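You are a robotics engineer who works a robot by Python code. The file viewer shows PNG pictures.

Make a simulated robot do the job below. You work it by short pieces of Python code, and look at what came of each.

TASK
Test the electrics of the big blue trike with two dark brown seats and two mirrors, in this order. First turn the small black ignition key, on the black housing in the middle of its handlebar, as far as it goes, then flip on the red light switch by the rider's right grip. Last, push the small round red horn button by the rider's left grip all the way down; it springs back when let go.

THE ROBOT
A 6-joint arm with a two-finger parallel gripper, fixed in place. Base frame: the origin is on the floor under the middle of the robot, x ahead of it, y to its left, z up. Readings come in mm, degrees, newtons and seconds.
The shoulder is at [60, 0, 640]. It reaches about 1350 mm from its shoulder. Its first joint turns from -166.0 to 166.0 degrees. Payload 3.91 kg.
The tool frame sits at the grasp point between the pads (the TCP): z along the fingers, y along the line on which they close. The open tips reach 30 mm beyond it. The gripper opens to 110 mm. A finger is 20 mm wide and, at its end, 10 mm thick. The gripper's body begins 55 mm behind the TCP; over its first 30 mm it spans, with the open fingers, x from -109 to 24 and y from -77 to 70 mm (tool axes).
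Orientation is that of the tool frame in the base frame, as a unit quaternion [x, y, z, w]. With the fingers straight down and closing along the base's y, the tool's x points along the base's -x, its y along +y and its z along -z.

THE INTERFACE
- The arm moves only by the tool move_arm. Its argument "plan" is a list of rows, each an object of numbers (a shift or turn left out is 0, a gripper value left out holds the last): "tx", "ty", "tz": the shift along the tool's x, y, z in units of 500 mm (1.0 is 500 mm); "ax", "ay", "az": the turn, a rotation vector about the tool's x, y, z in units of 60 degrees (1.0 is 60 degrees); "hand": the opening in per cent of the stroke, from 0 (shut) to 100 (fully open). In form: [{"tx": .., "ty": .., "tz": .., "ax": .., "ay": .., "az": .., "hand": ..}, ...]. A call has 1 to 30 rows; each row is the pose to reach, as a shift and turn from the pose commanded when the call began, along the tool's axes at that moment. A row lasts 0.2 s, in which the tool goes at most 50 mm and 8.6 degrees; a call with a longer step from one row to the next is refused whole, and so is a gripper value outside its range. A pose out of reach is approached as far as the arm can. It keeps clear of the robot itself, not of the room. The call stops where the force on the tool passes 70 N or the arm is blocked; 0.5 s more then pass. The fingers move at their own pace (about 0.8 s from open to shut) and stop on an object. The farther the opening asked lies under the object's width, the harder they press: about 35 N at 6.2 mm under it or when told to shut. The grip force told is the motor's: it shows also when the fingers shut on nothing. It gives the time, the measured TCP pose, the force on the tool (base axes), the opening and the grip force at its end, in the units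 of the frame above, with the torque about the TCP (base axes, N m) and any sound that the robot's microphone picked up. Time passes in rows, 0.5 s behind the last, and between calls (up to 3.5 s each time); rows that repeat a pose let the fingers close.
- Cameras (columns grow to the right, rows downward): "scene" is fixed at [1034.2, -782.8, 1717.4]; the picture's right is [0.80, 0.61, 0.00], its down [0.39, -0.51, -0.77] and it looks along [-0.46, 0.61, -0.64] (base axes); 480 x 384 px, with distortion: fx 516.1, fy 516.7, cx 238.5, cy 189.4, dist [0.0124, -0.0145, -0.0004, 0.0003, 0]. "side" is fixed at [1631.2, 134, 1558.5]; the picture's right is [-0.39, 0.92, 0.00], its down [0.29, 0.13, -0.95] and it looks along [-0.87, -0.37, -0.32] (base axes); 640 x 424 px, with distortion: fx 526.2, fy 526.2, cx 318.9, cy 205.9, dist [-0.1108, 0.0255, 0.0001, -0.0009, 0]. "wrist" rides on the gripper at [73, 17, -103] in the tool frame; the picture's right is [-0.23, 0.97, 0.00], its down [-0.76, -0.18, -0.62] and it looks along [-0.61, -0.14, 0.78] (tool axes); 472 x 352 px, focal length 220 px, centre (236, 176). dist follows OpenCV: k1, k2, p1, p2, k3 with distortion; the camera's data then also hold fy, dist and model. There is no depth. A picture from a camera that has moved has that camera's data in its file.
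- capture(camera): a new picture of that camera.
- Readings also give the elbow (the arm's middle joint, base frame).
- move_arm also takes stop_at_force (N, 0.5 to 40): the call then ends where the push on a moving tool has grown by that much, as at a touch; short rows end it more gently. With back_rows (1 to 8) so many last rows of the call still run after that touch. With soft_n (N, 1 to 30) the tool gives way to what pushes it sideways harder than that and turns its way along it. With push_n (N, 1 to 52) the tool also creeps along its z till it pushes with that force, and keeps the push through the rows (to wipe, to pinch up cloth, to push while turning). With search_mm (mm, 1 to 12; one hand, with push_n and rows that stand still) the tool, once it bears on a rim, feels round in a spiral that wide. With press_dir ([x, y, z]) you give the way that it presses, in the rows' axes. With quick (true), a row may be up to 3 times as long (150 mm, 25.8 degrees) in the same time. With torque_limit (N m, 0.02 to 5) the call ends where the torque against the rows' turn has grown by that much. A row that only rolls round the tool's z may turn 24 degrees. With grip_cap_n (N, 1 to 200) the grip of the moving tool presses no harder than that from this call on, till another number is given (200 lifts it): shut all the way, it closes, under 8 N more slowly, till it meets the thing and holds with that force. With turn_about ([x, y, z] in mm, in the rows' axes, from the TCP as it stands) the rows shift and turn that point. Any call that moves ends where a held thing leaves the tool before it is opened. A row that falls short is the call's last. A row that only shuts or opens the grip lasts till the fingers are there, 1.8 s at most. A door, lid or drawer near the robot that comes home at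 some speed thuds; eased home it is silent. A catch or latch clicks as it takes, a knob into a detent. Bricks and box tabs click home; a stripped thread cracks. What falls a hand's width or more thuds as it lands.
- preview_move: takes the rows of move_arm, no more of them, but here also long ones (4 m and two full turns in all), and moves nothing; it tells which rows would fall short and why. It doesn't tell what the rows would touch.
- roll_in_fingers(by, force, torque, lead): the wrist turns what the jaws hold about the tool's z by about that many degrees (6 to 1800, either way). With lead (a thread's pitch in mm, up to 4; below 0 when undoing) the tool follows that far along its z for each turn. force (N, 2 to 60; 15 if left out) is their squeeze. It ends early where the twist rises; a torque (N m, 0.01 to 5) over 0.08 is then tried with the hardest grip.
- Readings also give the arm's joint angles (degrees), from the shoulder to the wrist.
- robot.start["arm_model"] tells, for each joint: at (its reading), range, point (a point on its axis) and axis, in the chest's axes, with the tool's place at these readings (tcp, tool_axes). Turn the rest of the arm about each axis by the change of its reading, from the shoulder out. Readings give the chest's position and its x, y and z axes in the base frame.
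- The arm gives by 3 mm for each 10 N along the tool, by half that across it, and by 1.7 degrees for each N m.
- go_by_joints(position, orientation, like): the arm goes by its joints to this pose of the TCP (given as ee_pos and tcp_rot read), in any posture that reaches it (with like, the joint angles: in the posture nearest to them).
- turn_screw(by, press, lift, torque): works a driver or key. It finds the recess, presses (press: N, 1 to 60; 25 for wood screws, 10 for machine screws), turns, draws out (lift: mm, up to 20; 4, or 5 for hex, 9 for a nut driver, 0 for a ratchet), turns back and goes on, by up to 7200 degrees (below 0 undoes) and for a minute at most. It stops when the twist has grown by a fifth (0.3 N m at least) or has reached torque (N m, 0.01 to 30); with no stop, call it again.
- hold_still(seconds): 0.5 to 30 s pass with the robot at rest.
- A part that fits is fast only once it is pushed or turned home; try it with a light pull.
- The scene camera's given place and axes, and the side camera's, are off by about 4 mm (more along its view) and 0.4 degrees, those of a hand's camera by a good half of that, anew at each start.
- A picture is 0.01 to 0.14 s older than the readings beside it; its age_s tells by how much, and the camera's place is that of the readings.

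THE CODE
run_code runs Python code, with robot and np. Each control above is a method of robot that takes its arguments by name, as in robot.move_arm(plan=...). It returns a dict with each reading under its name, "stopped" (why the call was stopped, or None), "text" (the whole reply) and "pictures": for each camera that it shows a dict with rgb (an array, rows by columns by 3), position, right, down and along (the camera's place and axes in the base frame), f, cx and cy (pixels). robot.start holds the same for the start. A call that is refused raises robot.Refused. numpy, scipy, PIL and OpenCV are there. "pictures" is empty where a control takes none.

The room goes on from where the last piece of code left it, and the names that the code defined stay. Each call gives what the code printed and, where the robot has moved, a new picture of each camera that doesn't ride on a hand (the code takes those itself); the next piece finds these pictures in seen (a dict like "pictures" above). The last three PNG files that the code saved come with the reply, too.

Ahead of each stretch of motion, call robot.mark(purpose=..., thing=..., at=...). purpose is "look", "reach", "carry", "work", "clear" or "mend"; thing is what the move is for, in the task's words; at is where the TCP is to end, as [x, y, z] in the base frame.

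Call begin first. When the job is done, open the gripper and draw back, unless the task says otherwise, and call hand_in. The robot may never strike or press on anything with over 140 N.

Request:
begin()

```text
The code runs in /workdir/runs/start0.
t: 0.0
ee_pos: [580.4, -128.1, 1278.8]
tcp_rot: [0.0, 1.0, 0.0, 0.0]
ft_force: [1.1, 0.0, -0.4]
moment: [0.01, 0.01, 0.05]
opening: 110.0
grip_force: 0.1
joint angles: [13.8, -0.2, 0.0, 67.7, 0.0, 112.4, -13.8]
elbow: [105.3, -9.6, 1232.7]
chest position: [62.0, -1.0, 639.0]
chest axes: [[1.0, -0.0002, -0.0028], [0.0002, 1.0, 0.0004], [0.0028, -0.0004, 1.0]]
at 0 s; pictures: scene, side
```

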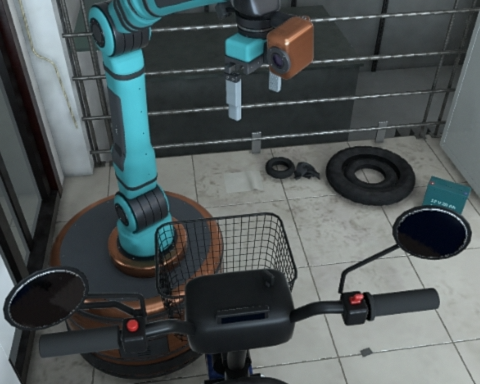

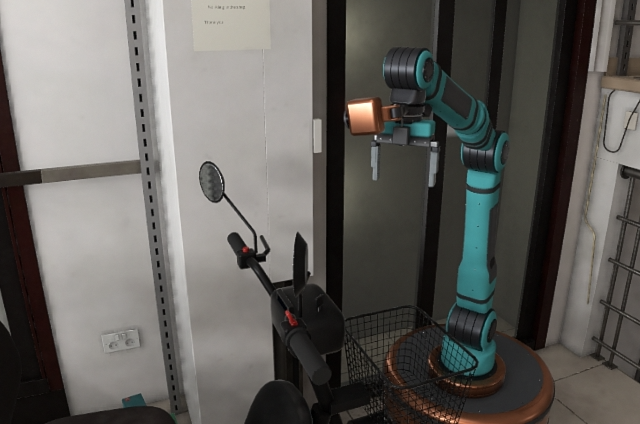

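```python
import numpy as np, cv2
from PIL import Image
print({k:v for k,v in robot.start.items() if k not in('pictures',)})
P0=robot.start['pictures']
for k,v in P0.items(): print(k,{a:b for a,b in v.items() if a!='rgb'})
w=robot.capture(camera='wrist')
print(w.keys())
W0=w['pictures']['wrist']
print({a:b for a,b in W0.items() if a!='rgb'})
def save(p,name,box=None,s=3,gamma=1.0):
    im=p['rgb']
    if box: im=im[box[1]:box[3],box[0]:box[2]]
    im=(255*(im/255.)**gamma).astype(np.uint8)
    im=cv2.resize(im,None,fx=s,fy=s,interpolation=cv2.INTER_CUBIC)
    Image.fromarray(im).save(name)
save(W0,'w0.png',s=3,gamma=.7)
save(P0['scene'],'s0.png',(0,190,480,384),3,.7)
save(P0['side'],'d0.png',(180,140,400,424),4,.7)
```

```text
{'stopped': None, 'text': 't: 0.0\nee_pos: [580.4, -128.1, 1278.8]\ntcp_rot: [0.0, 1.0, 0.0, 0.0]\nft_force: [1.1, 0.0, -0.4]\nmoment: [0.01, 0.01, 0.05]\nopening: 110.0\ngrip_force: 0.1\njoint angles: [13.8, -0.2, 0.0, 67.7, 0.0, 112.4, -13.8]\nelbow: [105.3, -9.6, 1232.7]\nchest position: [62.0, -1.0, 639.0]\nchest axes: [[1.0, -0.0002, -0.0028], [0.0002, 1.0, 0.0004], [0.0028, -0.0004, 1.0]]', 't': 0.0, 'ee_pos': [580.4, -128.1, 1278.8], 'tcp_rot': [0.0, 1.0, 0.0, 0.0], 'ft_force': [1.1, 0.0, -0.4], 'moment': [0.01, 0.01, 0.05], 'opening': 110.0, 'grip_force': 0.1, 'joint angles': [13.8, -0.2, 0.0, 67.7, 0.0, 112.4, -13.8], 'elbow': [105.3, -9.6, 1232.7], 'chest position': [62.0, -1.0, 639.0], 'chest axes': [[1.0, -0.0002, -0.0028], [0.0002, 1.0, 0.0004], [0.0028, -0.0004, 1.0]], 'arm_model': {'at': [13.83, -0.22, 0.0, 67.7, 0.02, 112.43, -13.81], 'range': [[-164.0, 164.0], [-84.0, 118.0], [0.0, 0.0], [2.0, 147.0], [-164.0, 164.0], [-115.0, 115.0], [-172.0, 172.0]], 'point': [[-1.4, 0.2, -149.3], [-1.8, 0.3, 0.7], [-2.9, 0.5, 178.5], [39.3, -10.0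, 593.8], [178.8, -44.3, 704.0], [512.2, -126.5, 847.5], [512.5, -126.5, 777.5]], 'axis': [[0.0028, -0.0004, -1.0], [0.2391, 0.971, 0.0002], [0.0, 0.0, 0.0], [0.2391, 0.971, 0.0002], [0.8959, -0.2207, 0.3856], [0.239, 0.971, 0.0005], [0.0044, -0.0005, -1.0]], 'slides': [False, False, False, False, False, False, False], 'tcp': [513.1, -126.6, 642.5], 'tool_axes': [[-1.0, 0.0002, -0.0044], [0.0002, 1.0, -0.0005], [0.0044, -0.0005, -1.0]]}}
scene {'position': array([1034.2, -782.8, 1717.4]), 'right': array([0.796 , 0.6053, 0.    ]), 'down': array([ 0.3892, -0.5118, -0.7659]), 'along': array([-0.4636,  0.6096, -0.643 ]), 'f': 516.1, 'cx': 238.5, 'cy': 189.4, 'fy': 516.7, 'dist': array([ 0.0124, -0.0145, -0.0004,  0.0003,  0.    ]), 'model': 'radial', 'age_s': 0.087}
wrist {'position': array([ 507.2, -110.1, 1382.8]), 'right': array([2.271e-01, 9.738e-01, 5.000e-04]), 'down': array([ 0.7622, -0.1781,  0.6223]), 'along': array([ 0.6061, -0.141 , -0.7828]), 'f': 219.5, 'cx': 236.0, 'cy': 176.0, 'age_s': 0.025}
side {'position': array([1631.2,  134. , 1558.5]), 'right': array([-0.3941,  0.9191,  0.    ]), 'down': array([ 0.2949,  0.1264, -0.9471]), 'along': array([-0.8705, -0.3733, -0.3208]), 'f': 526.2, 'cx': 318.9, 'cy': 205.9, 'fy': 526.2, 'dist': array([-1.108e-01,  2.550e-02,  1.000e-04, -9.000e-04,  0.000e+00]), 'model': 'radial', 'age_s': 0.087}
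dict_keys(['stopped', 'text', 'taken', 'pictures'])
{'position': array([ 507.2, -110.1, 1382.8]), 'right': array([2.271e-01, 9.738e-01, 5.000e-04]), 'down': array([ 0.7622, -0.1781,  0.6223]), 'along': array([ 0.6061, -0.141 , -0.7828]), 'f': 219.5, 'cx': 236.0, 'cy': 176.0, 'age_s': 0.025}
at 0 s; pictures: w0.png, s0.png, d0.png
```

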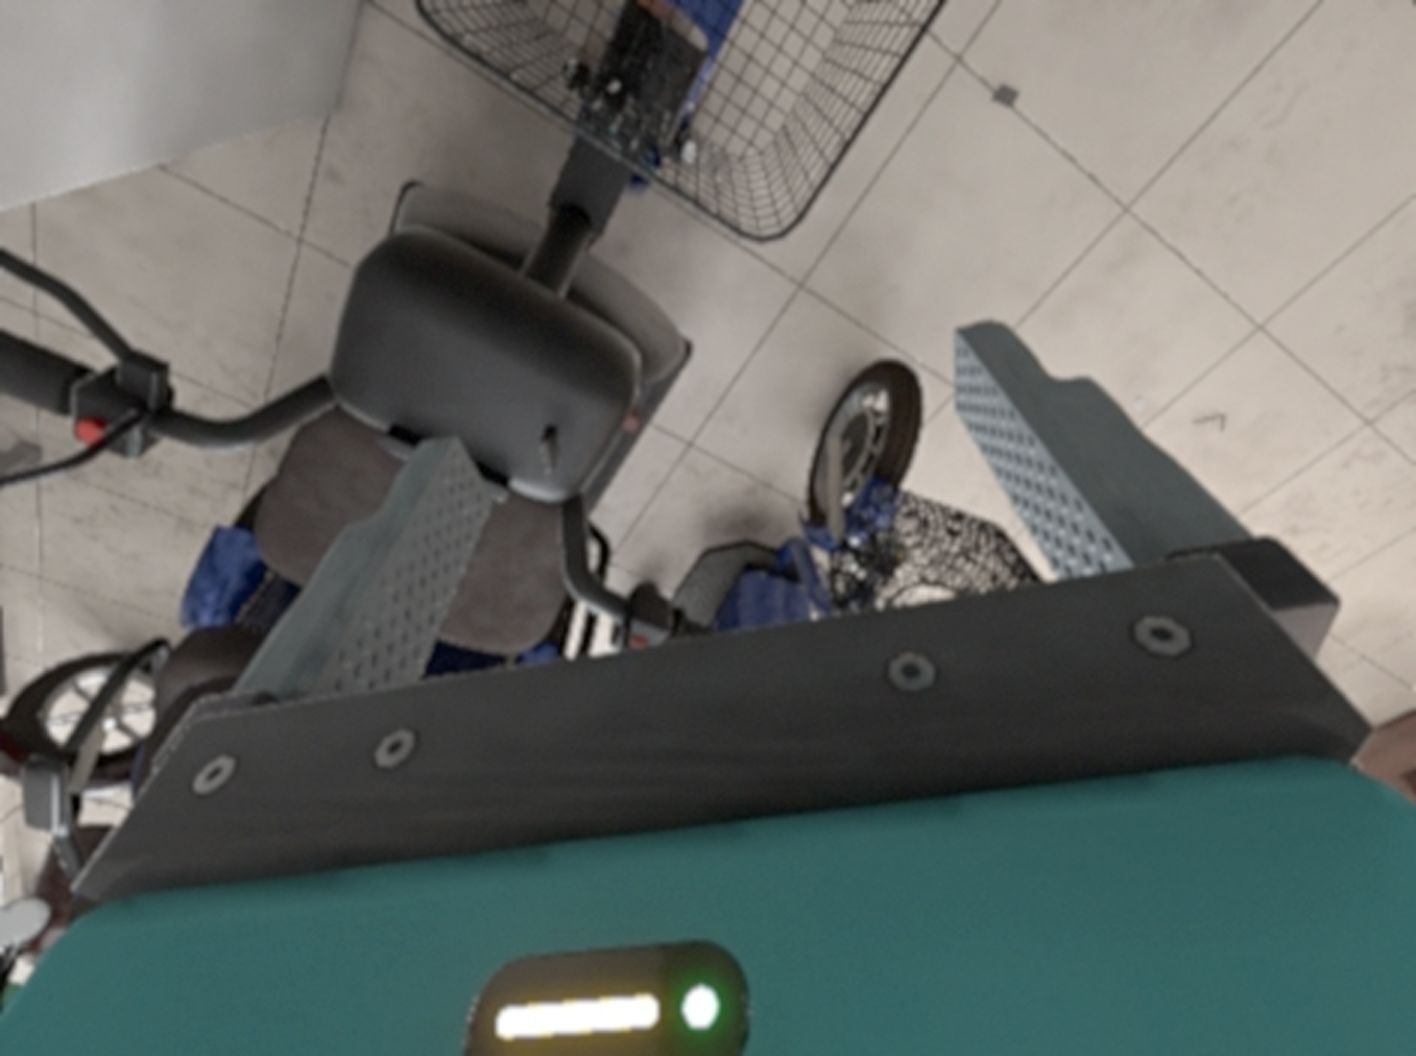

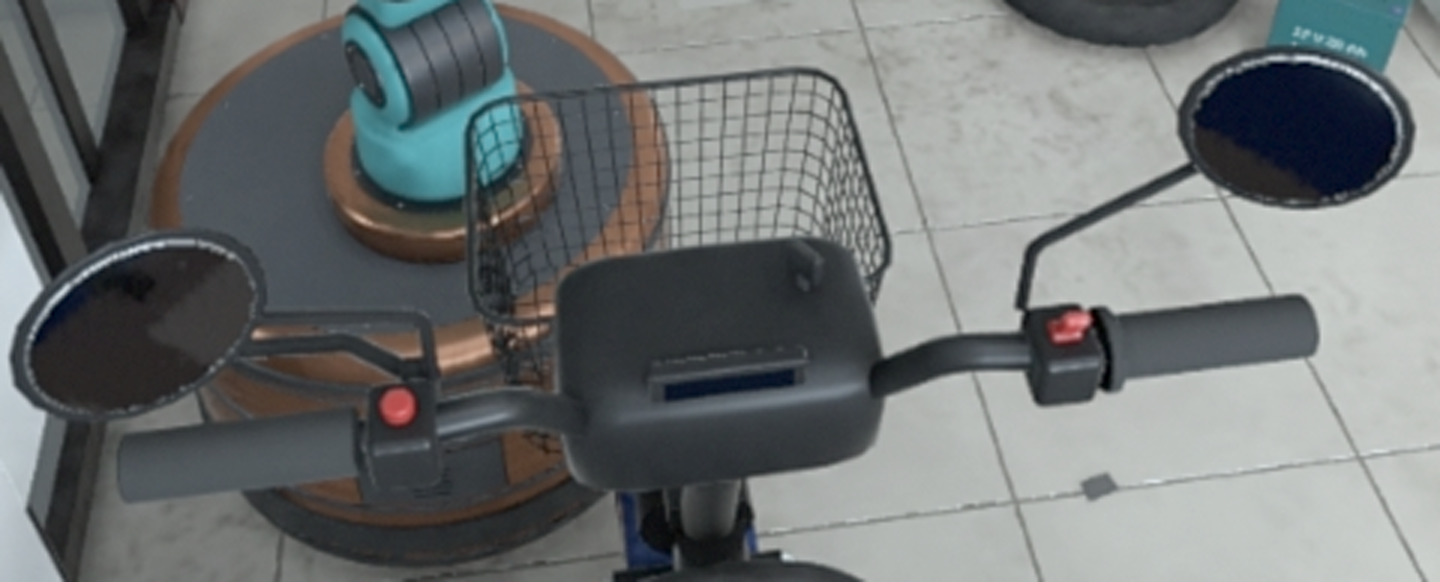

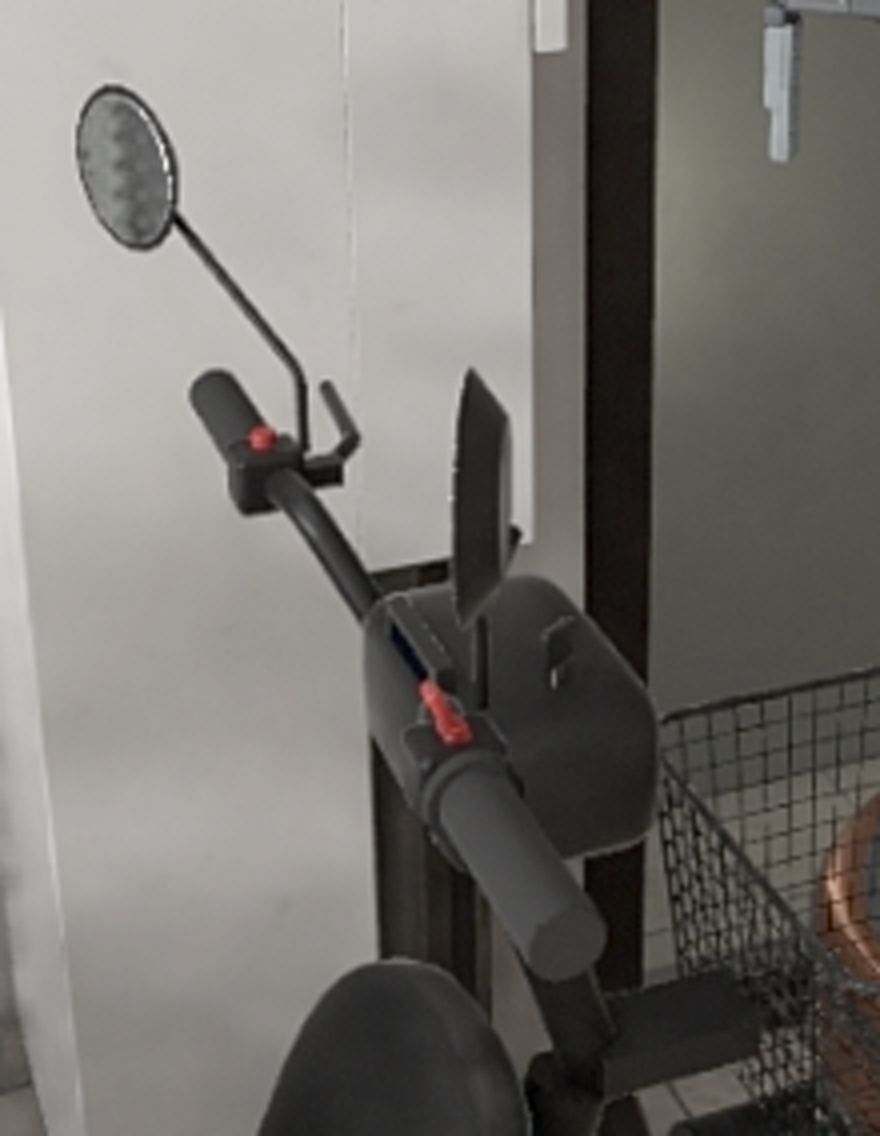

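```python
from scipy.spatial.transform import Rotation as R
def ray(p,u,v):
    K=np.array([[p['f'],0,p['cx']],[0,p.get('fy',p['f']),p['cy']],[0,0,1.]])
    d=p.get('dist',np.zeros(5))
    x=cv2.undistortPoints(np.array([[[u,v]]],float),K,np.array(d,float))[0,0]
    r=p['along']+x[0]*p['right']+x[1]*p['down']
    return np.array(p['position'],float),r/np.linalg.norm(r)
def proj(p,X):
    X=np.atleast_2d(X)-p['position']
    c=np.stack([X@p['right'],X@p['down'],X@p['along']],1)
    K=np.array([[p['f'],0,p['cx']],[0,p.get('fy',p['f']),p['cy']],[0,0,1.]])
    d=p.get('dist',np.zeros(5))
    return cv2.projectPoints(c,np.zeros(3),np.zeros(3),K,np.array(d,float))[0][:,0]
def tri(obs):
    A=np.zeros((3,3));b=np.zeros(3)
    for p,u,v in obs:
        o,r=ray(p,u,v);M=np.eye(3)-np.outer(r,r);A+=M;b+=M@o
    X=np.linalg.solve(A,b)
    return X,[np.round(proj(p,X)[0]-[u,v],1) for p,u,v in obs]
def avg(cam,n=8):
    ps=[robot.capture(camera=cam)['pictures'][cam] for i in range(n)]
    p=dict(ps[-1]);p['rgb']=np.mean([q['rgb'].astype(float) for q in ps],0)
    return p
def crop(p,c,h=20,s=12,gamma=.6,gain=1.0,grid=True):
    x0=int(round(c[0]))-h;y0=int(round(c[1]))-h
    im=np.pad(p['rgb'].astype(float),((100,100),(100,100),(0,0)))[y0+100:y0+100+2*h,x0+100:x0+100+2*h]
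    im=np.clip(255*(np.clip(im*gain,0,255)/255.)**gamma,0,255)
    im=np.clip(cv2.resize(im,None,fx=s,fy=s,interpolation=cv2.INTER_CUBIC),0,255).astype(np.uint8).copy()
    if grid:
        for u in range(x0,x0+2*h):
            if u%10==0:
                X=int((u-x0+.5)*s);cv2.line(im,(X,0),(X,10),(255,255,0),1);cv2.putText(im,str(u),(X-12,22),0,.4,(255,255,0),1)
        for v in range(y0,y0+2*h):
            if v%10==0:
                Y=int((v-y0+.5)*s);cv2.line(im,(0,Y),(10,Y),(255,255,0),1);cv2.putText(im,str(v),(12,Y+4),0,.4,(255,255,0),1)
    return im
S0=avg('scene');D0=avg('side');W0=avg('wrist')
Image.fromarray(np.hstack([crop(S0,(268,280),gain=2),crop(D0,(319,303),gain=2),crop(W0,(183,150),gain=2)])).save('a.png')
Image.fromarray(np.hstack([crop(S0,(356,300)),crop(D0,(291,318)),crop(W0,(213,210))])).save('b.png')
Image.fromarray(np.hstack([crop(S0,(133,326)),crop(D0,(246,250)),crop(W0,(30,143))])).save('c.png')
```

```text
at 0 s; pictures: a.png, b.png, c.png
```

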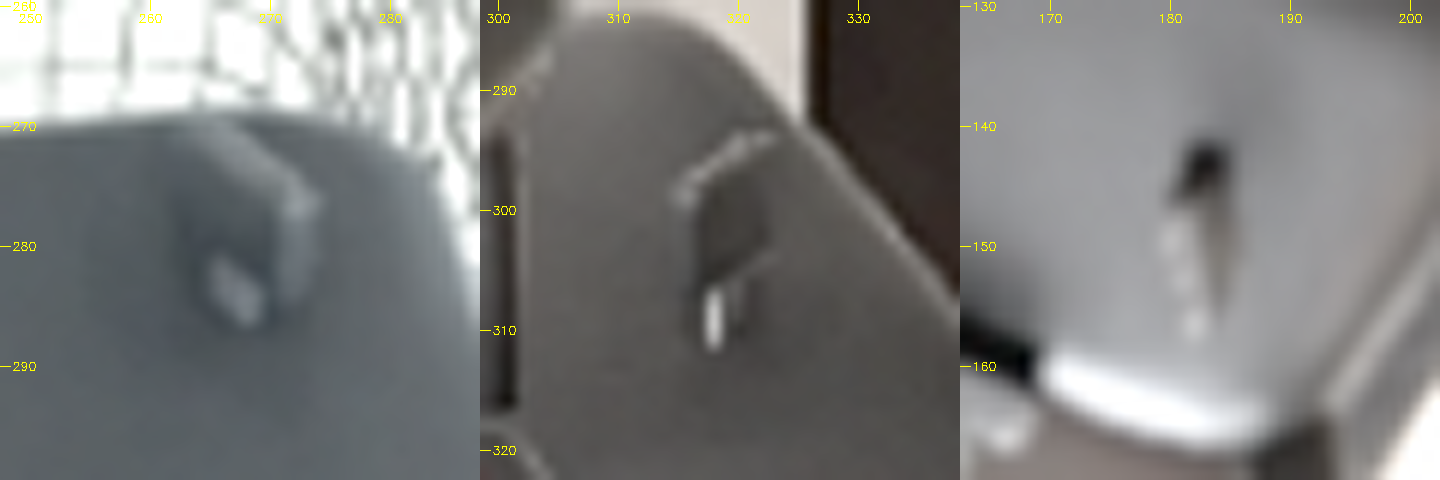

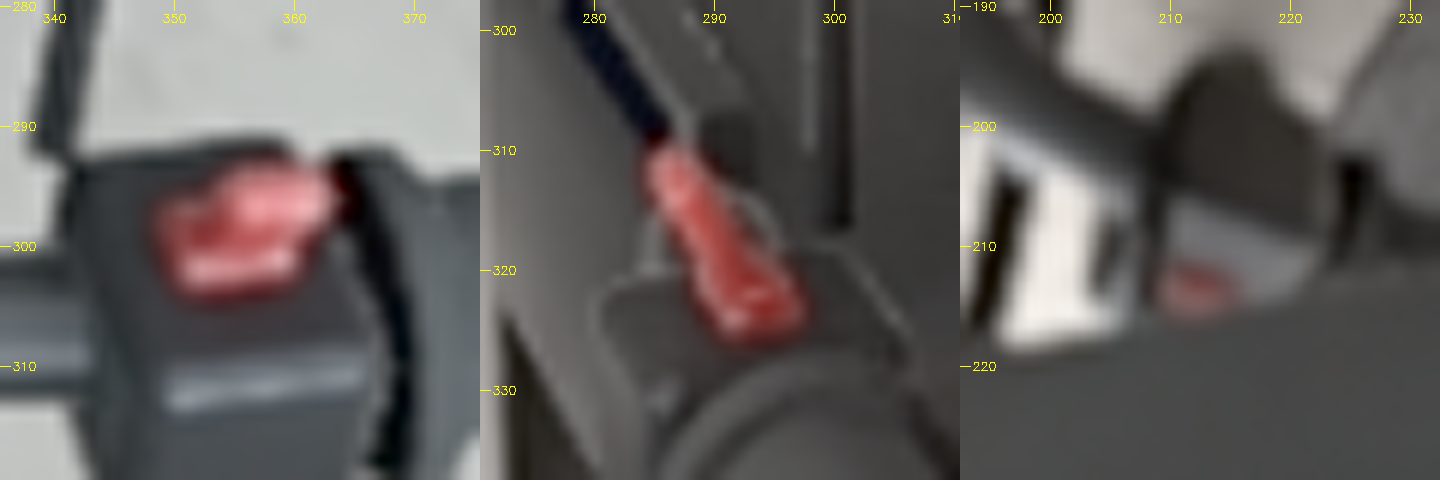

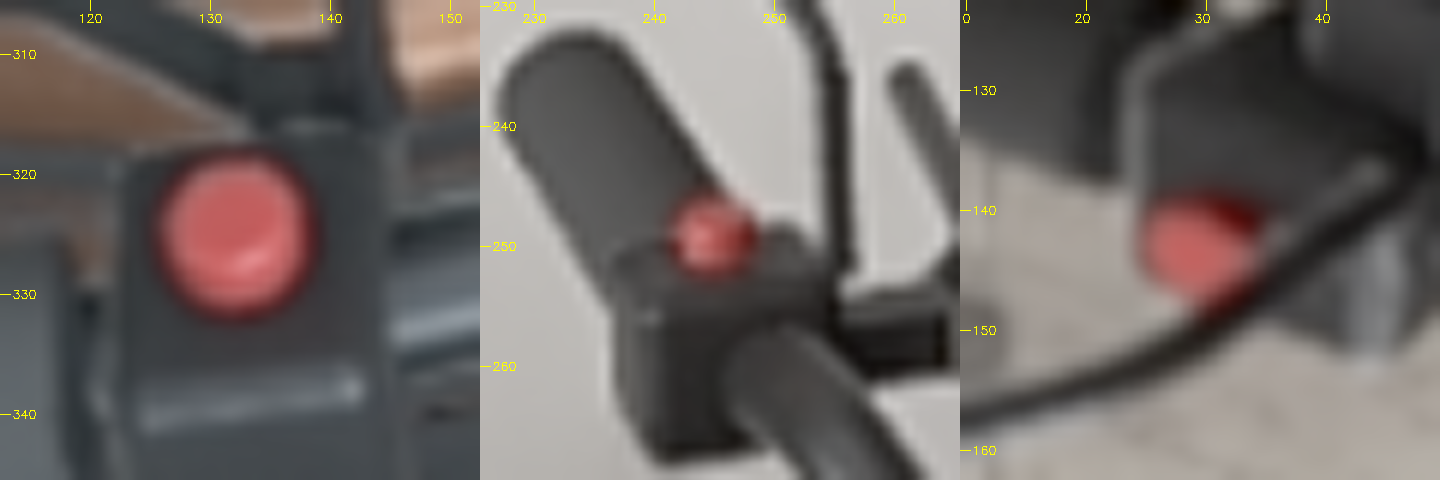

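```python
np.set_printoptions(precision=1,suppress=True)
T={}
def t(n,*o):
    X,e=tri(o);T[n]=X;print(n,X,e)
t('keyA',(S0,264,270),(D0,322,293.8),(W0,180.3,147))
t('keyB',(S0,272.3,276),(D0,315.7,298.3),(W0,182,156.5))
t('keybase',(S0,267,285),(D0,319,311))
t('horn',(S0,132,324),(D0,245,247.5),(W0,28.5,143.5))
t('swtip',(S0,358.5,295.5),(D0,286.5,311))
t('swbase',(S0,354.5,300),(D0,292.5,322))
t('mirL',(S0,46,298),(D0,211.5,182))
t('mirR',(S0,432,232),(D0,300,264))
t('gripR',(S0,437,298),(D0,321.5,375))
t('gripL',(S0,41,346),(D0,233,237))
t('stalkR0',(S0,340,292),(D0,300.5,317))
t('stalkR1',(S0,344.5,271),(D0,300.5,295))
t('stalkL0',(S0,143,316),(D0,255.5,252))
t('stalkL1',(S0,142,296),(D0,255,234))
save(S0,'s0.png',(160,240,480,384),4,.6)
save(D0,'d0.png',(250,220,370,400),7,.6)
```

```text
keyA [ 697.  -263.4 1013.3] [array([ 0.1, -1.2]), array([-1.8,  0.1]), array([ 0.9, -0.9])]
keyB [ 718.2 -267.9 1013.6] [array([ 0.2, -0.3]), array([-1.3, -0.6]), array([ 1. , -0.9])]
keybase [ 704.7 -263.4  974.8] [array([-0.1, -0.2]), array([-0.2,  0.1])]
horn [ 613.5 -502.3 1048.7] [array([-0.6, -1.5]), array([-1. ,  0.1]), array([ 1.4, -0.3])]
swtip [ 871.9 -256.8 1065.3] [array([-0.1, -0.1]), array([-0.1,  0.1])]
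swbase [ 864.7 -248.5 1039.9] [array([-0.1, -0.1]), array([-0.1,  0.1])]
mirL [ 592.6 -602.1 1197.4] [array([-0.2, -2. ]), array([-0.7,  0.7])]
mirR [ 935.4 -198.1 1198.3] [array([-0.1, -0.5]), array([-0.4,  0.3])]
gripR [ 967.8 -146.1 1021.1] [array([-0.1, -0.2]), array([-0.2,  0.1])]
gripL [ 512.1 -602.2 1020.2] [array([-0.3, -2.5]), array([-1.1,  0.9])]
stalkR0 [ 836.8 -245.2 1036.2] [array([-0.1, -0.2]), array([-0.2,  0.1])]
stalkR1 [ 837.3 -243.3 1085.3] [array([0.1, 0.6]), array([ 0.3, -0.4])]
stalkL0 [ 609.1 -475.6 1037.6] [array([-0.3, -2. ]), array([-1. ,  0.9])]
stalkL1 [ 612.2 -472.6 1086.7] [array([-0.3, -1.9]), array([-0.9,  0.8])]
at 0 s; pictures: s0.png, d0.png
```

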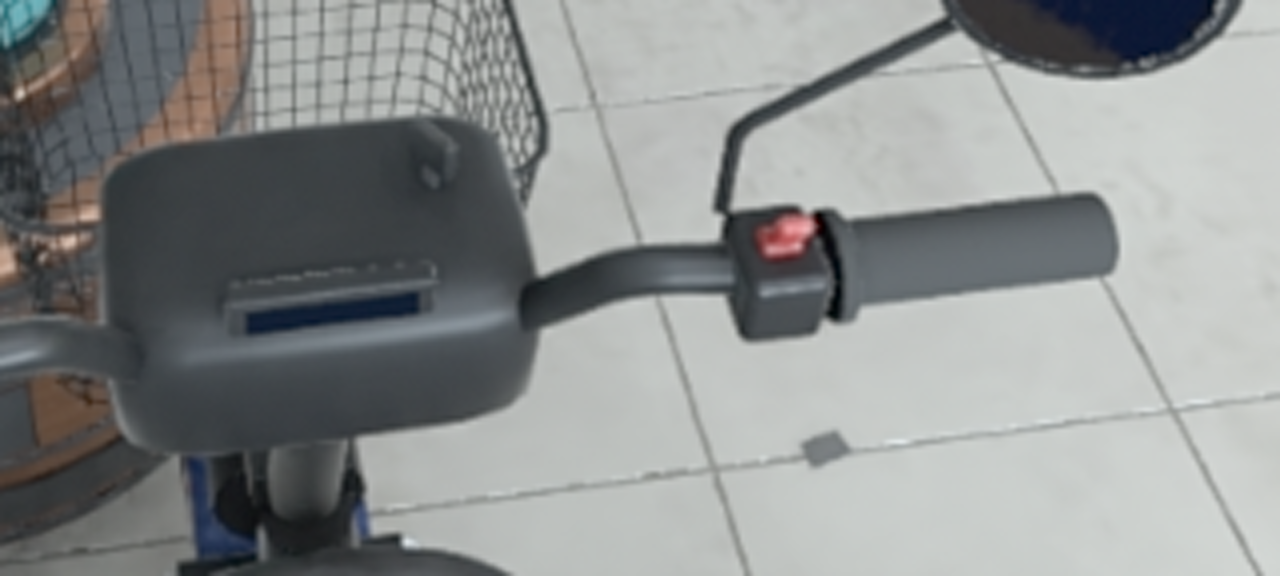

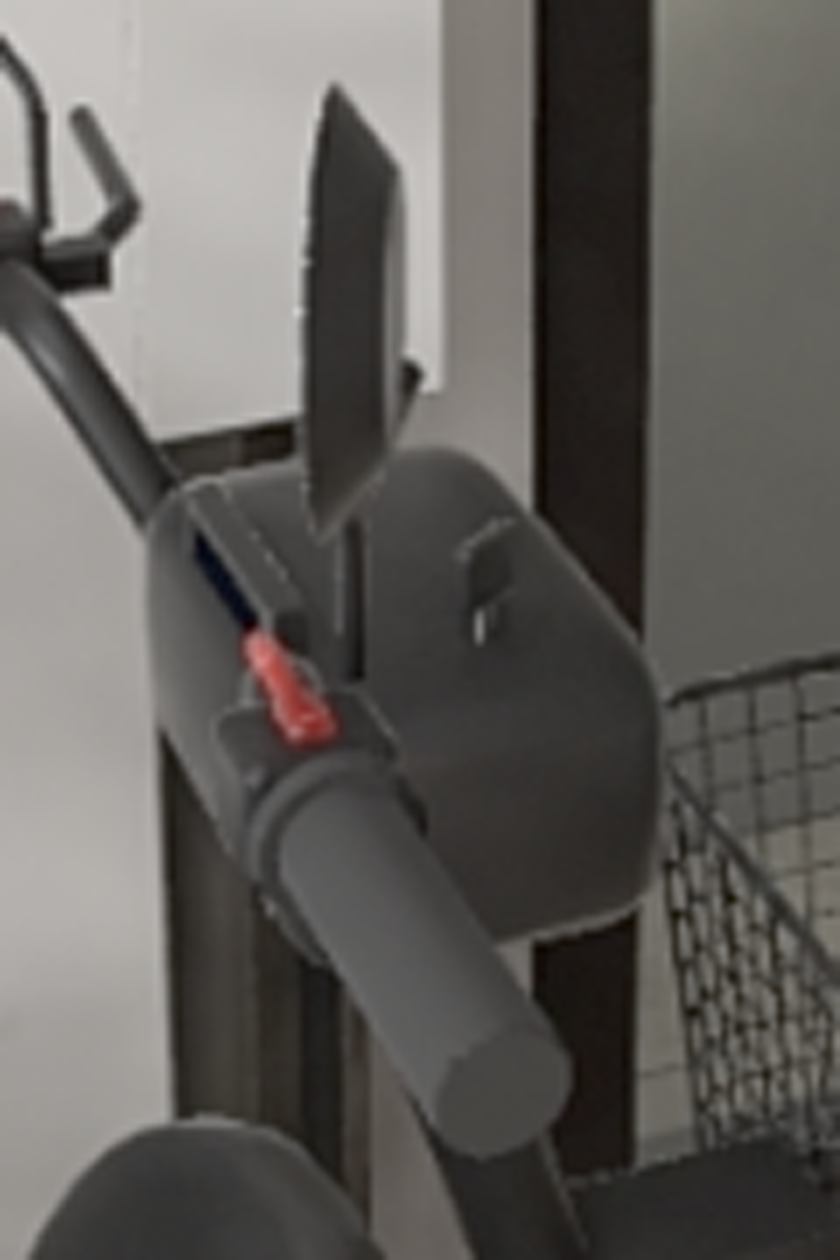

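```python
def mark_on(p,pts,c,h,s,gamma=.7):
    im=crop(p,c,h,s,gamma)
    x0=int(round(c[0]))-h;y0=int(round(c[1]))-h
    for n,X in pts.items():
        u,v=proj(p,X)[0]
        q=(int((u-x0+.5)*s),int((v-y0+.5)*s))
        cv2.circle(im,q,3,(255,0,255),-1);cv2.putText(im,n,(q[0]+4,q[1]),0,.45,(255,0,255),1)
    return im
tcp=np.array(robot.start['ee_pos']);Rt=R.from_quat(robot.start['tcp_rot']).as_matrix()
pts={n:tcp+Rt@np.array(v) for n,v in dict(tcp=[0,0,0],tL=[0,55,30],tR=[0,-55,30],cam=[73,17,-103],b=[0,0,-55],x=[-109,0,-55],fl=[0,0,-135]).items()}
Image.fromarray(np.hstack([mark_on(S0,pts,(262,62),65,6),mark_on(D0,pts,(400,125),65,6)])).save('a.png')
Image.fromarray(np.hstack([crop(S0,(430,240),50,7),crop(D0,(300,265),50,7)])).save('b.png')
Image.fromarray(np.hstack([crop(S0,(55,300),50,7),crop(D0,(225,205),50,7)])).save('c.png')
```

```text
at 0 s; pictures: a.png, b.png, c.png
```

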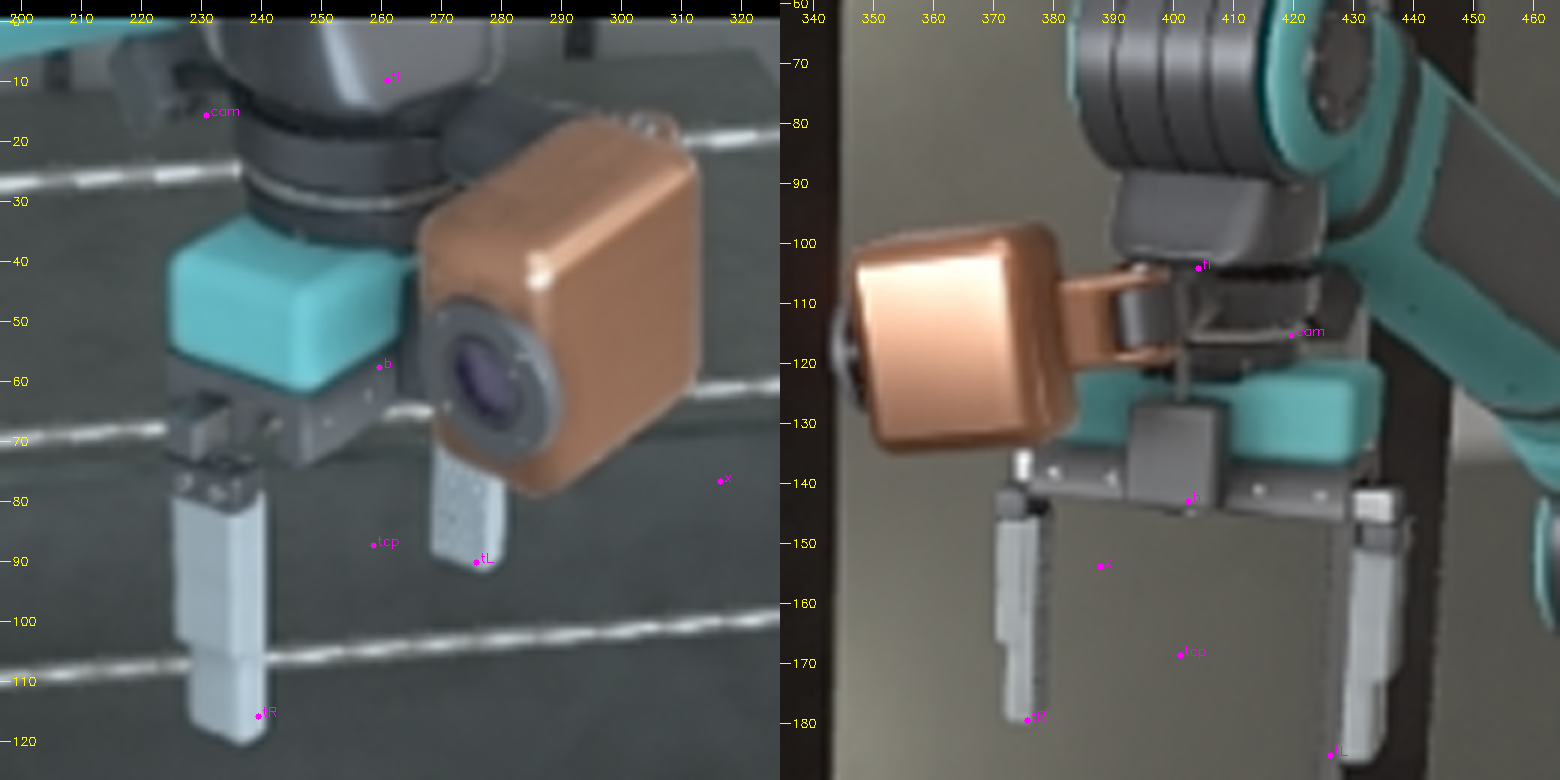

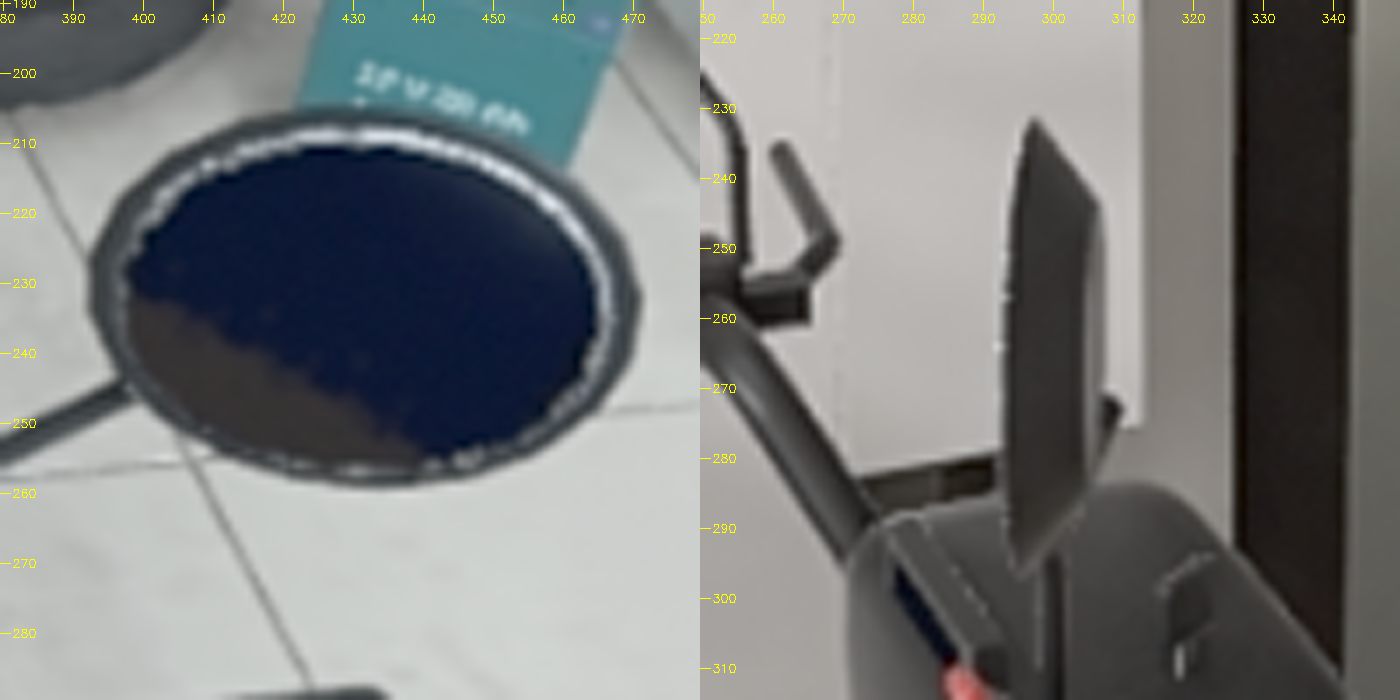

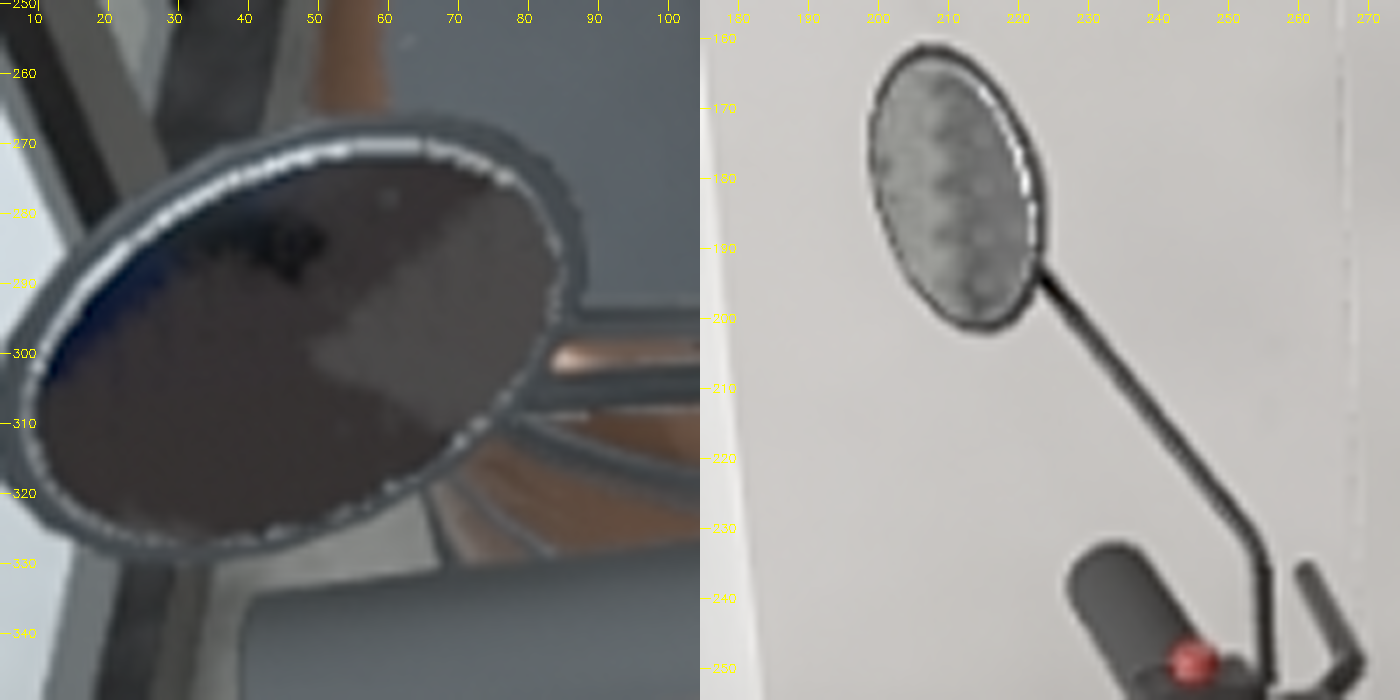

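```python
def tt(n,*o):
    X,e=tri(o);print(n,X,'tool',Rt.T@(X-tcp),e);return X
tt('o1',(S0,286,41),(D0,349,103))
tt('o2',(S0,286,79),(D0,351,134))
tt('o3',(S0,312,24),(D0,372,99))
tt('o4',(S0,313,60),(D0,375,132))
tt('lens',(S0,277,60),(D0,344,118))
tt('tipR',(S0,234.5,117),(D0,374.5,178.5))
tt('tipL',(S0,274.5,88.5),(D0,431,185))
from scipy.optimize import least_squares
def circ(q,n=200):
    c=q[:3];az,el,a,b=q[3:7]
    nn=np.array([np.cos(az)*np.cos(el),np.sin(az)*np.cos(el),np.sin(el)])
    u=np.cross([0,0,1],nn);u/=np.linalg.norm(u);v=np.cross(nn,u)
    th=np.linspace(0,2*np.pi,n,endpoint=False)
    return c+a*np.outer(np.cos(th),u)+b*np.outer(np.sin(th),v)
def fitc(q0,obs):
    def res(q):
        C=circ(q,1500);r=[]
        for p,pts in obs:
            U=proj(p,C)
            r+=[np.min(np.linalg.norm(U-np.array(a),axis=1)) for a in pts]
        return r
    s=least_squares(res,q0,x_scale=[1,1,1,.02,.02,1,1],diff_step=1e-3);print(s.x[:3],np.degrees(s.x[3:5]),s.x[5:],np.array(s.fun));return s.x
qR=fitc([935,-205,1198,-1.1,.1,55,50],[(S0,[(392.3,231),(471,232),(430,204.5),(433,259),(404,212),(460,213),(460,251),(405,252)]),(D0,[(297.5,231.5),(295,297),(292.7,265),(293.7,248),(292.7,282)])])
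qL=fitc([592,-602,1198,-0.3,.1,55,50],[(S0,[(88.5,288),(62,266),(30,330),(3,308),(20,281),(78,309),(55,324),(40,270)]),(D0,[(207.5,161),(215,202),(198.5,175),(224,186),(219,168.5),(203,194)])])
```

```text
o1 [ 681.  -211.8 1422. ] tool [-100.6  -83.7 -143.2] [array([ 0. , -1.6]), array([-0.5,  1. ])]
o2 [ 681.7 -206.5 1362.7] tool [-101.3  -78.4  -83.9] [array([-0. , -1.3]), array([-0.5,  0.9])]
o3 [ 691.5 -163.  1432.9] tool [-111.1  -34.9 -154.1] [array([ 0.1, -2. ]), array([-0.6,  1.3])]
o4 [ 693.9 -153.8 1373.9] tool [-113.5  -25.7  -95.1] [array([-0. , -0.5]), array([-0.2,  0.3])]
lens [ 675.2 -222.7 1393.9] tool [ -94.8  -94.6 -115.1] [array([-0. ,  0.3]), array([ 0.1, -0.2])]
tipR [ 573.7 -188.7 1248.1] tool [  6.7 -60.6  30.7] [array([-0.1, -0.6]), array([-0.3,  0.4])]
tipL [ 572.   -65.2 1247.4] tool [ 8.4 62.9 31.4] [array([-0. , -0.6]), array([-0.3,  0.4])]
[ 935.9 -203.9 1199.3] [-60.8   5.1] [53.5 50.2] [0.5 0.3 0.3 0.8 1.3 1.1 0.5 1.9 0.4 1.9 0.7 0.7 0.7]
[ 596.3 -601.8 1196.8] [-19.3   2.2] [52.7 50.1] [0.3 1.2 0.7 0.1 0.3 0.6 0.2 0.8 2.2 1.2 0.8 0.9 2.  1.2]
at 0 s; pictures: none, as the robot has not moved
```

```python
def line3(pa,a1,a2,pb,b1,b2):
    o,r1=ray(pb,*b1);_,r2=ray(pb,*b2);n=np.cross(r1,r2)
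    out=[]
    for a in (a1,a2):
        oa,ra=ray(pa,*a);out.append(oa+ra*((o-oa)@n)/(ra@n))
    return out
Image.fromarray(np.hstack([crop(S0,(115,315),40,9),crop(S0,(370,275),40,9)])).save('a.png')
Image.fromarray(np.hstack([crop(W0,(35,135),40,9),crop(D0,(245,225),40,9)])).save('b.png')
print('stalkL',line3(S0,(142,296.5),(88,296.5),D0,(254,231.5),(223.5,193)))
print('stalkL w/ wrist',line3(W0,(38,141),(0,158),D0,(254,231.5),(223.5,193)))
print('stalkL w/ wrist, scene',line3(W0,(38,141),(0,158),S0,(142,296.5),(88,296.5)))
print('stalkR',line3(S0,(344.5,271.5),(397,245.5),D0,(300.5,294),(308.5,272.5)))
am=robot.start['arm_model']
CH=np.array(robot.start['chest position']);CA=np.array(robot.start['chest axes']).T
def fk(q,links=False):
    M=np.eye(4);pts=[]
    for i in range(7):
        ax=np.array(am['axis'][i],float);p=np.array(am['point'][i],float)
        pts.append(CH+CA@(M[:3,:3]@p+M[:3,3]))
        if np.linalg.norm(ax)<.1: continue
        Rr=R.from_rotvec(ax/np.linalg.norm(ax)*np.radians(q[i]-am['at'][i])).as_matrix()
        N=np.eye(4);N[:3,:3]=Rr;N[:3,3]=p-Rr@p;M=M@N
    P=CH+CA@(M[:3,:3]@np.array(am['tcp'])+M[:3,3]);Q=CA@M[:3,:3]@np.array(am['tool_axes']).T
    return (P,Q,pts) if links else (P,Q)
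print(fk(am['at']))
def ik(P,Q,q0=None):
    q0=np.array(am['at'] if q0 is None else q0,float)
    idx=[0,1,3,4,5,6]
    def res(x):
        q=q0.copy();q[idx]=x;p,r=fk(q)
        return np.r_[p-P,R.from_matrix(r.T@Q).as_rotvec()*300]
    s=least_squares(res,q0[idx]);q=q0.copy();q[idx]=s.x
    return q,np.linalg.norm(s.fun)
def ori(az,tilt=0,taz=0):
    # tool x toward azimuth az; the hand (wrist) leans by tilt toward azimuth taz
    a=np.radians(az);x=np.array([np.cos(a),np.sin(a),0]);z=np.array([0,0,-1.]);Q=np.stack([x,np.cross(z,x),z],1)
    b=np.radians(taz);ax=np.cross([0,0,1],[np.cos(b),np.sin(b),0])
    return R.from_rotvec(ax*np.radians(tilt)).as_matrix()@Q
for n,P,Q in [('key',[710,-265,1025],ori(168)),('keyhi',[710,-265,1085],ori(168)),('key2',[710,-265,1025],ori(78))]:
    print(n,*ik(np.array(P),Q))
Q=ori(135,35,225);print('sw',*ik(np.array([885,-270,1058])-30*Q[:,2],Q))
for tl,ta in [(0,0),(15,0),(25,0),(25,20),(25,45),(35,45)]:
    Q=ori(180,tl,ta);print('horn',tl,ta,*ik(np.array([615,-502,1048])-30*Q[:,2],Q))
```

```text
stalkL [array([ 574.1, -445. , 1023.8]), array([ 556.3, -528.5, 1094.4])]
stalkL w/ wrist [array([ 605.5, -458.4, 1072.7]), array([ 605. , -493.5, 1110.1])]
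stalkL w/ wrist, scene [array([ 607. , -463.7, 1067.9]), array([ 606.9, -500.7, 1105.1])]
stalkR [array([ 837.3, -244.1, 1086.2]), array([ 895.9, -205.7, 1150.9])]
(array([ 576.9, -128. , 1280. ]), array([[-1.,  0.,  0.],
       [ 0.,  1., -0.],
       [-0., -0., -1.]]))
key [ 22.1  10.4   0.   82.8   0.   86.8 -10.1] 2.853816219671126e-13
keyhi [ 22.1  10.9   0.   75.9   0.   93.2 -10.1] 1.1530689945169479e-13
key2 [22.1 10.4  0.  82.8  0.  86.8 79.9] 2.377572565826217e-13
sw [26.5 22.8  0.  63.4 33.3 82.7 17.4] 2.773098812984754e-12
horn 0 0 [ 42.1  15.7   0.   70.2   0.   94.1 -42.1] 2.3466984585371004e-13
horn 15 0 [ 39.1  20.8   0.   63.9  -9.8 106.9 -41.1] 1.3661288983429297e-13
horn 25 0 [ 37.5  24.1   0.   60.4 -16.5 114.9 -41.9] 3.272691333063662e-13
horn 25 20 [ 35.8  21.1   0.   64.9 -21.5 107.5 -39.9] 6.732421610947063e-11
horn 25 45 [ 34.6  16.6   0.   71.2 -24.7  96.3 -36.4] 4.725203847129013e-12
horn 35 45 [ 32.   17.2   0.   72.6 -34.3  97.6 -34.4] 4.714048842043073e-12
at 0 s; pictures: a.png, b.png
```

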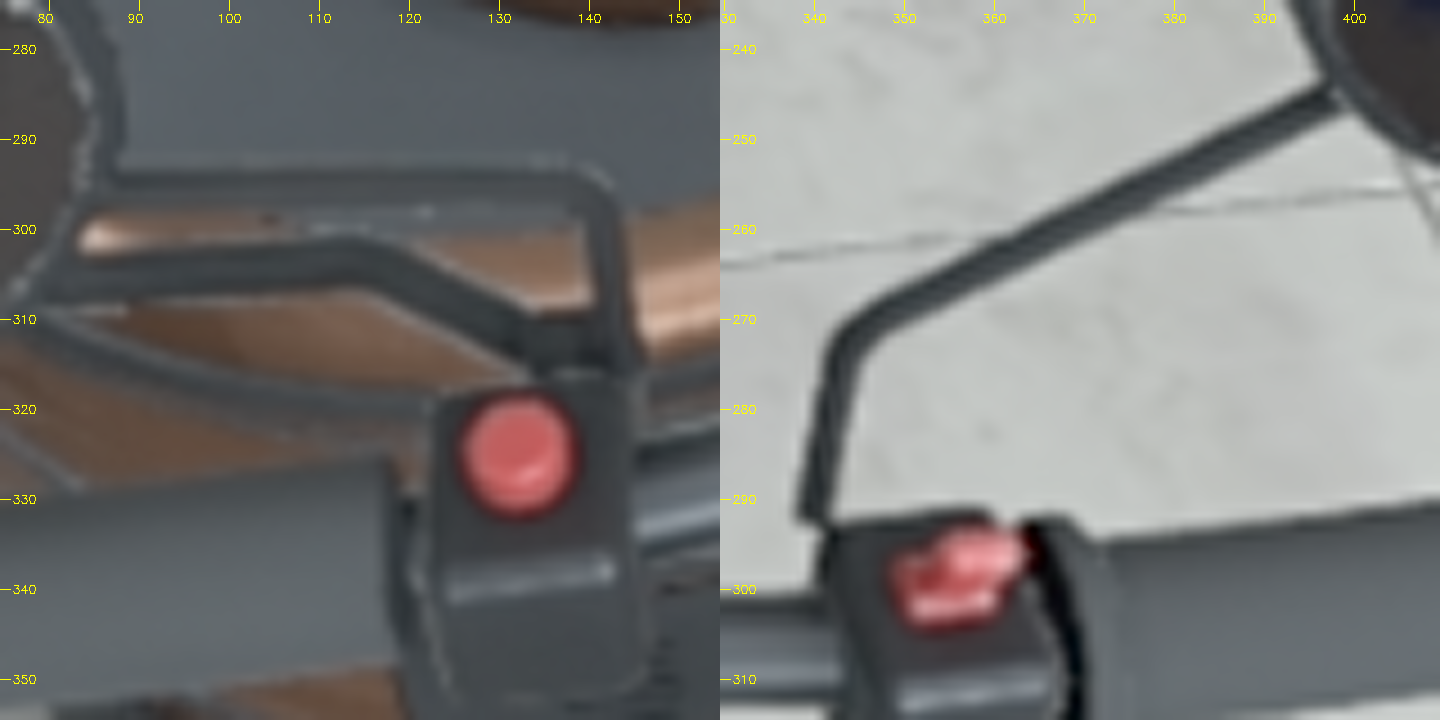

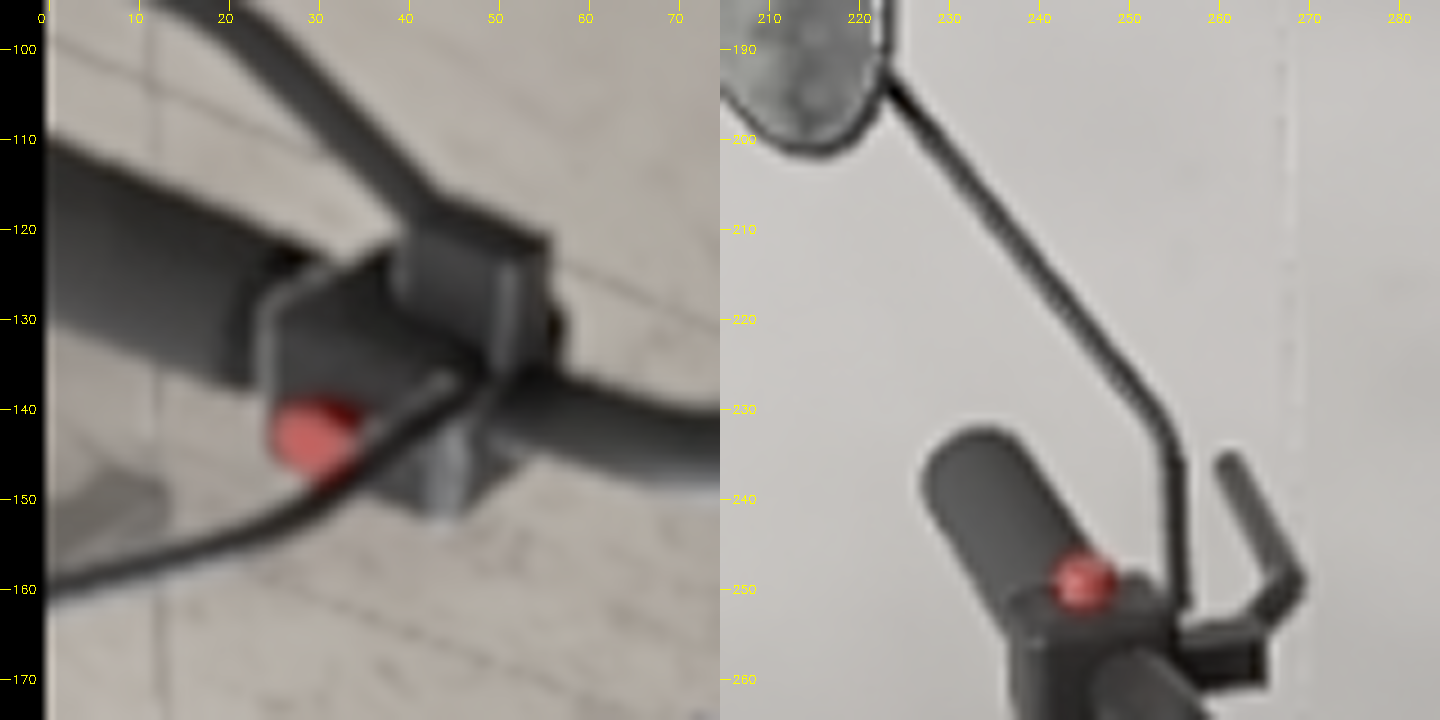

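```python
print(line3(W0,(21,153.7),(0,159.3),D0,(252,229.5),(223.5,193)))
print(line3(W0,(21,153.7),(0,159.3),S0,(138,295.3),(88,295.7)))
print(line3(D0,(252,229.5),(223.5,193),W0,(21,153.7),(0,159.3)))
print(tri([(S0,141,296),(D0,254.5,233),(W0,25,152.5)]))
print(tri([(S0,143.5,315),(D0,255.5,252),(W0,46,137.5)]))
```

```text
[array([ 611.1, -475.4, 1095.6]), array([ 606.6, -494.1, 1111.2])]
[array([ 612.5, -480.3, 1091.7]), array([ 608. , -499.5, 1107.3])]
[array([ 610.2, -479.2, 1098.8]), array([ 588.5, -569.2, 1173.7])]
(array([ 612.6, -474.4, 1089.4]), [array([-0.2, -2.1]), array([-1.2,  0.7]), array([ 0.4, -0.3])])
(array([ 611.7, -474.7, 1040.3]), [array([ 0.6, -1.6]), array([-1.2,  0.3]), array([-0. , -0.8])])
at 0 s; pictures: none, as the robot has not moved
```

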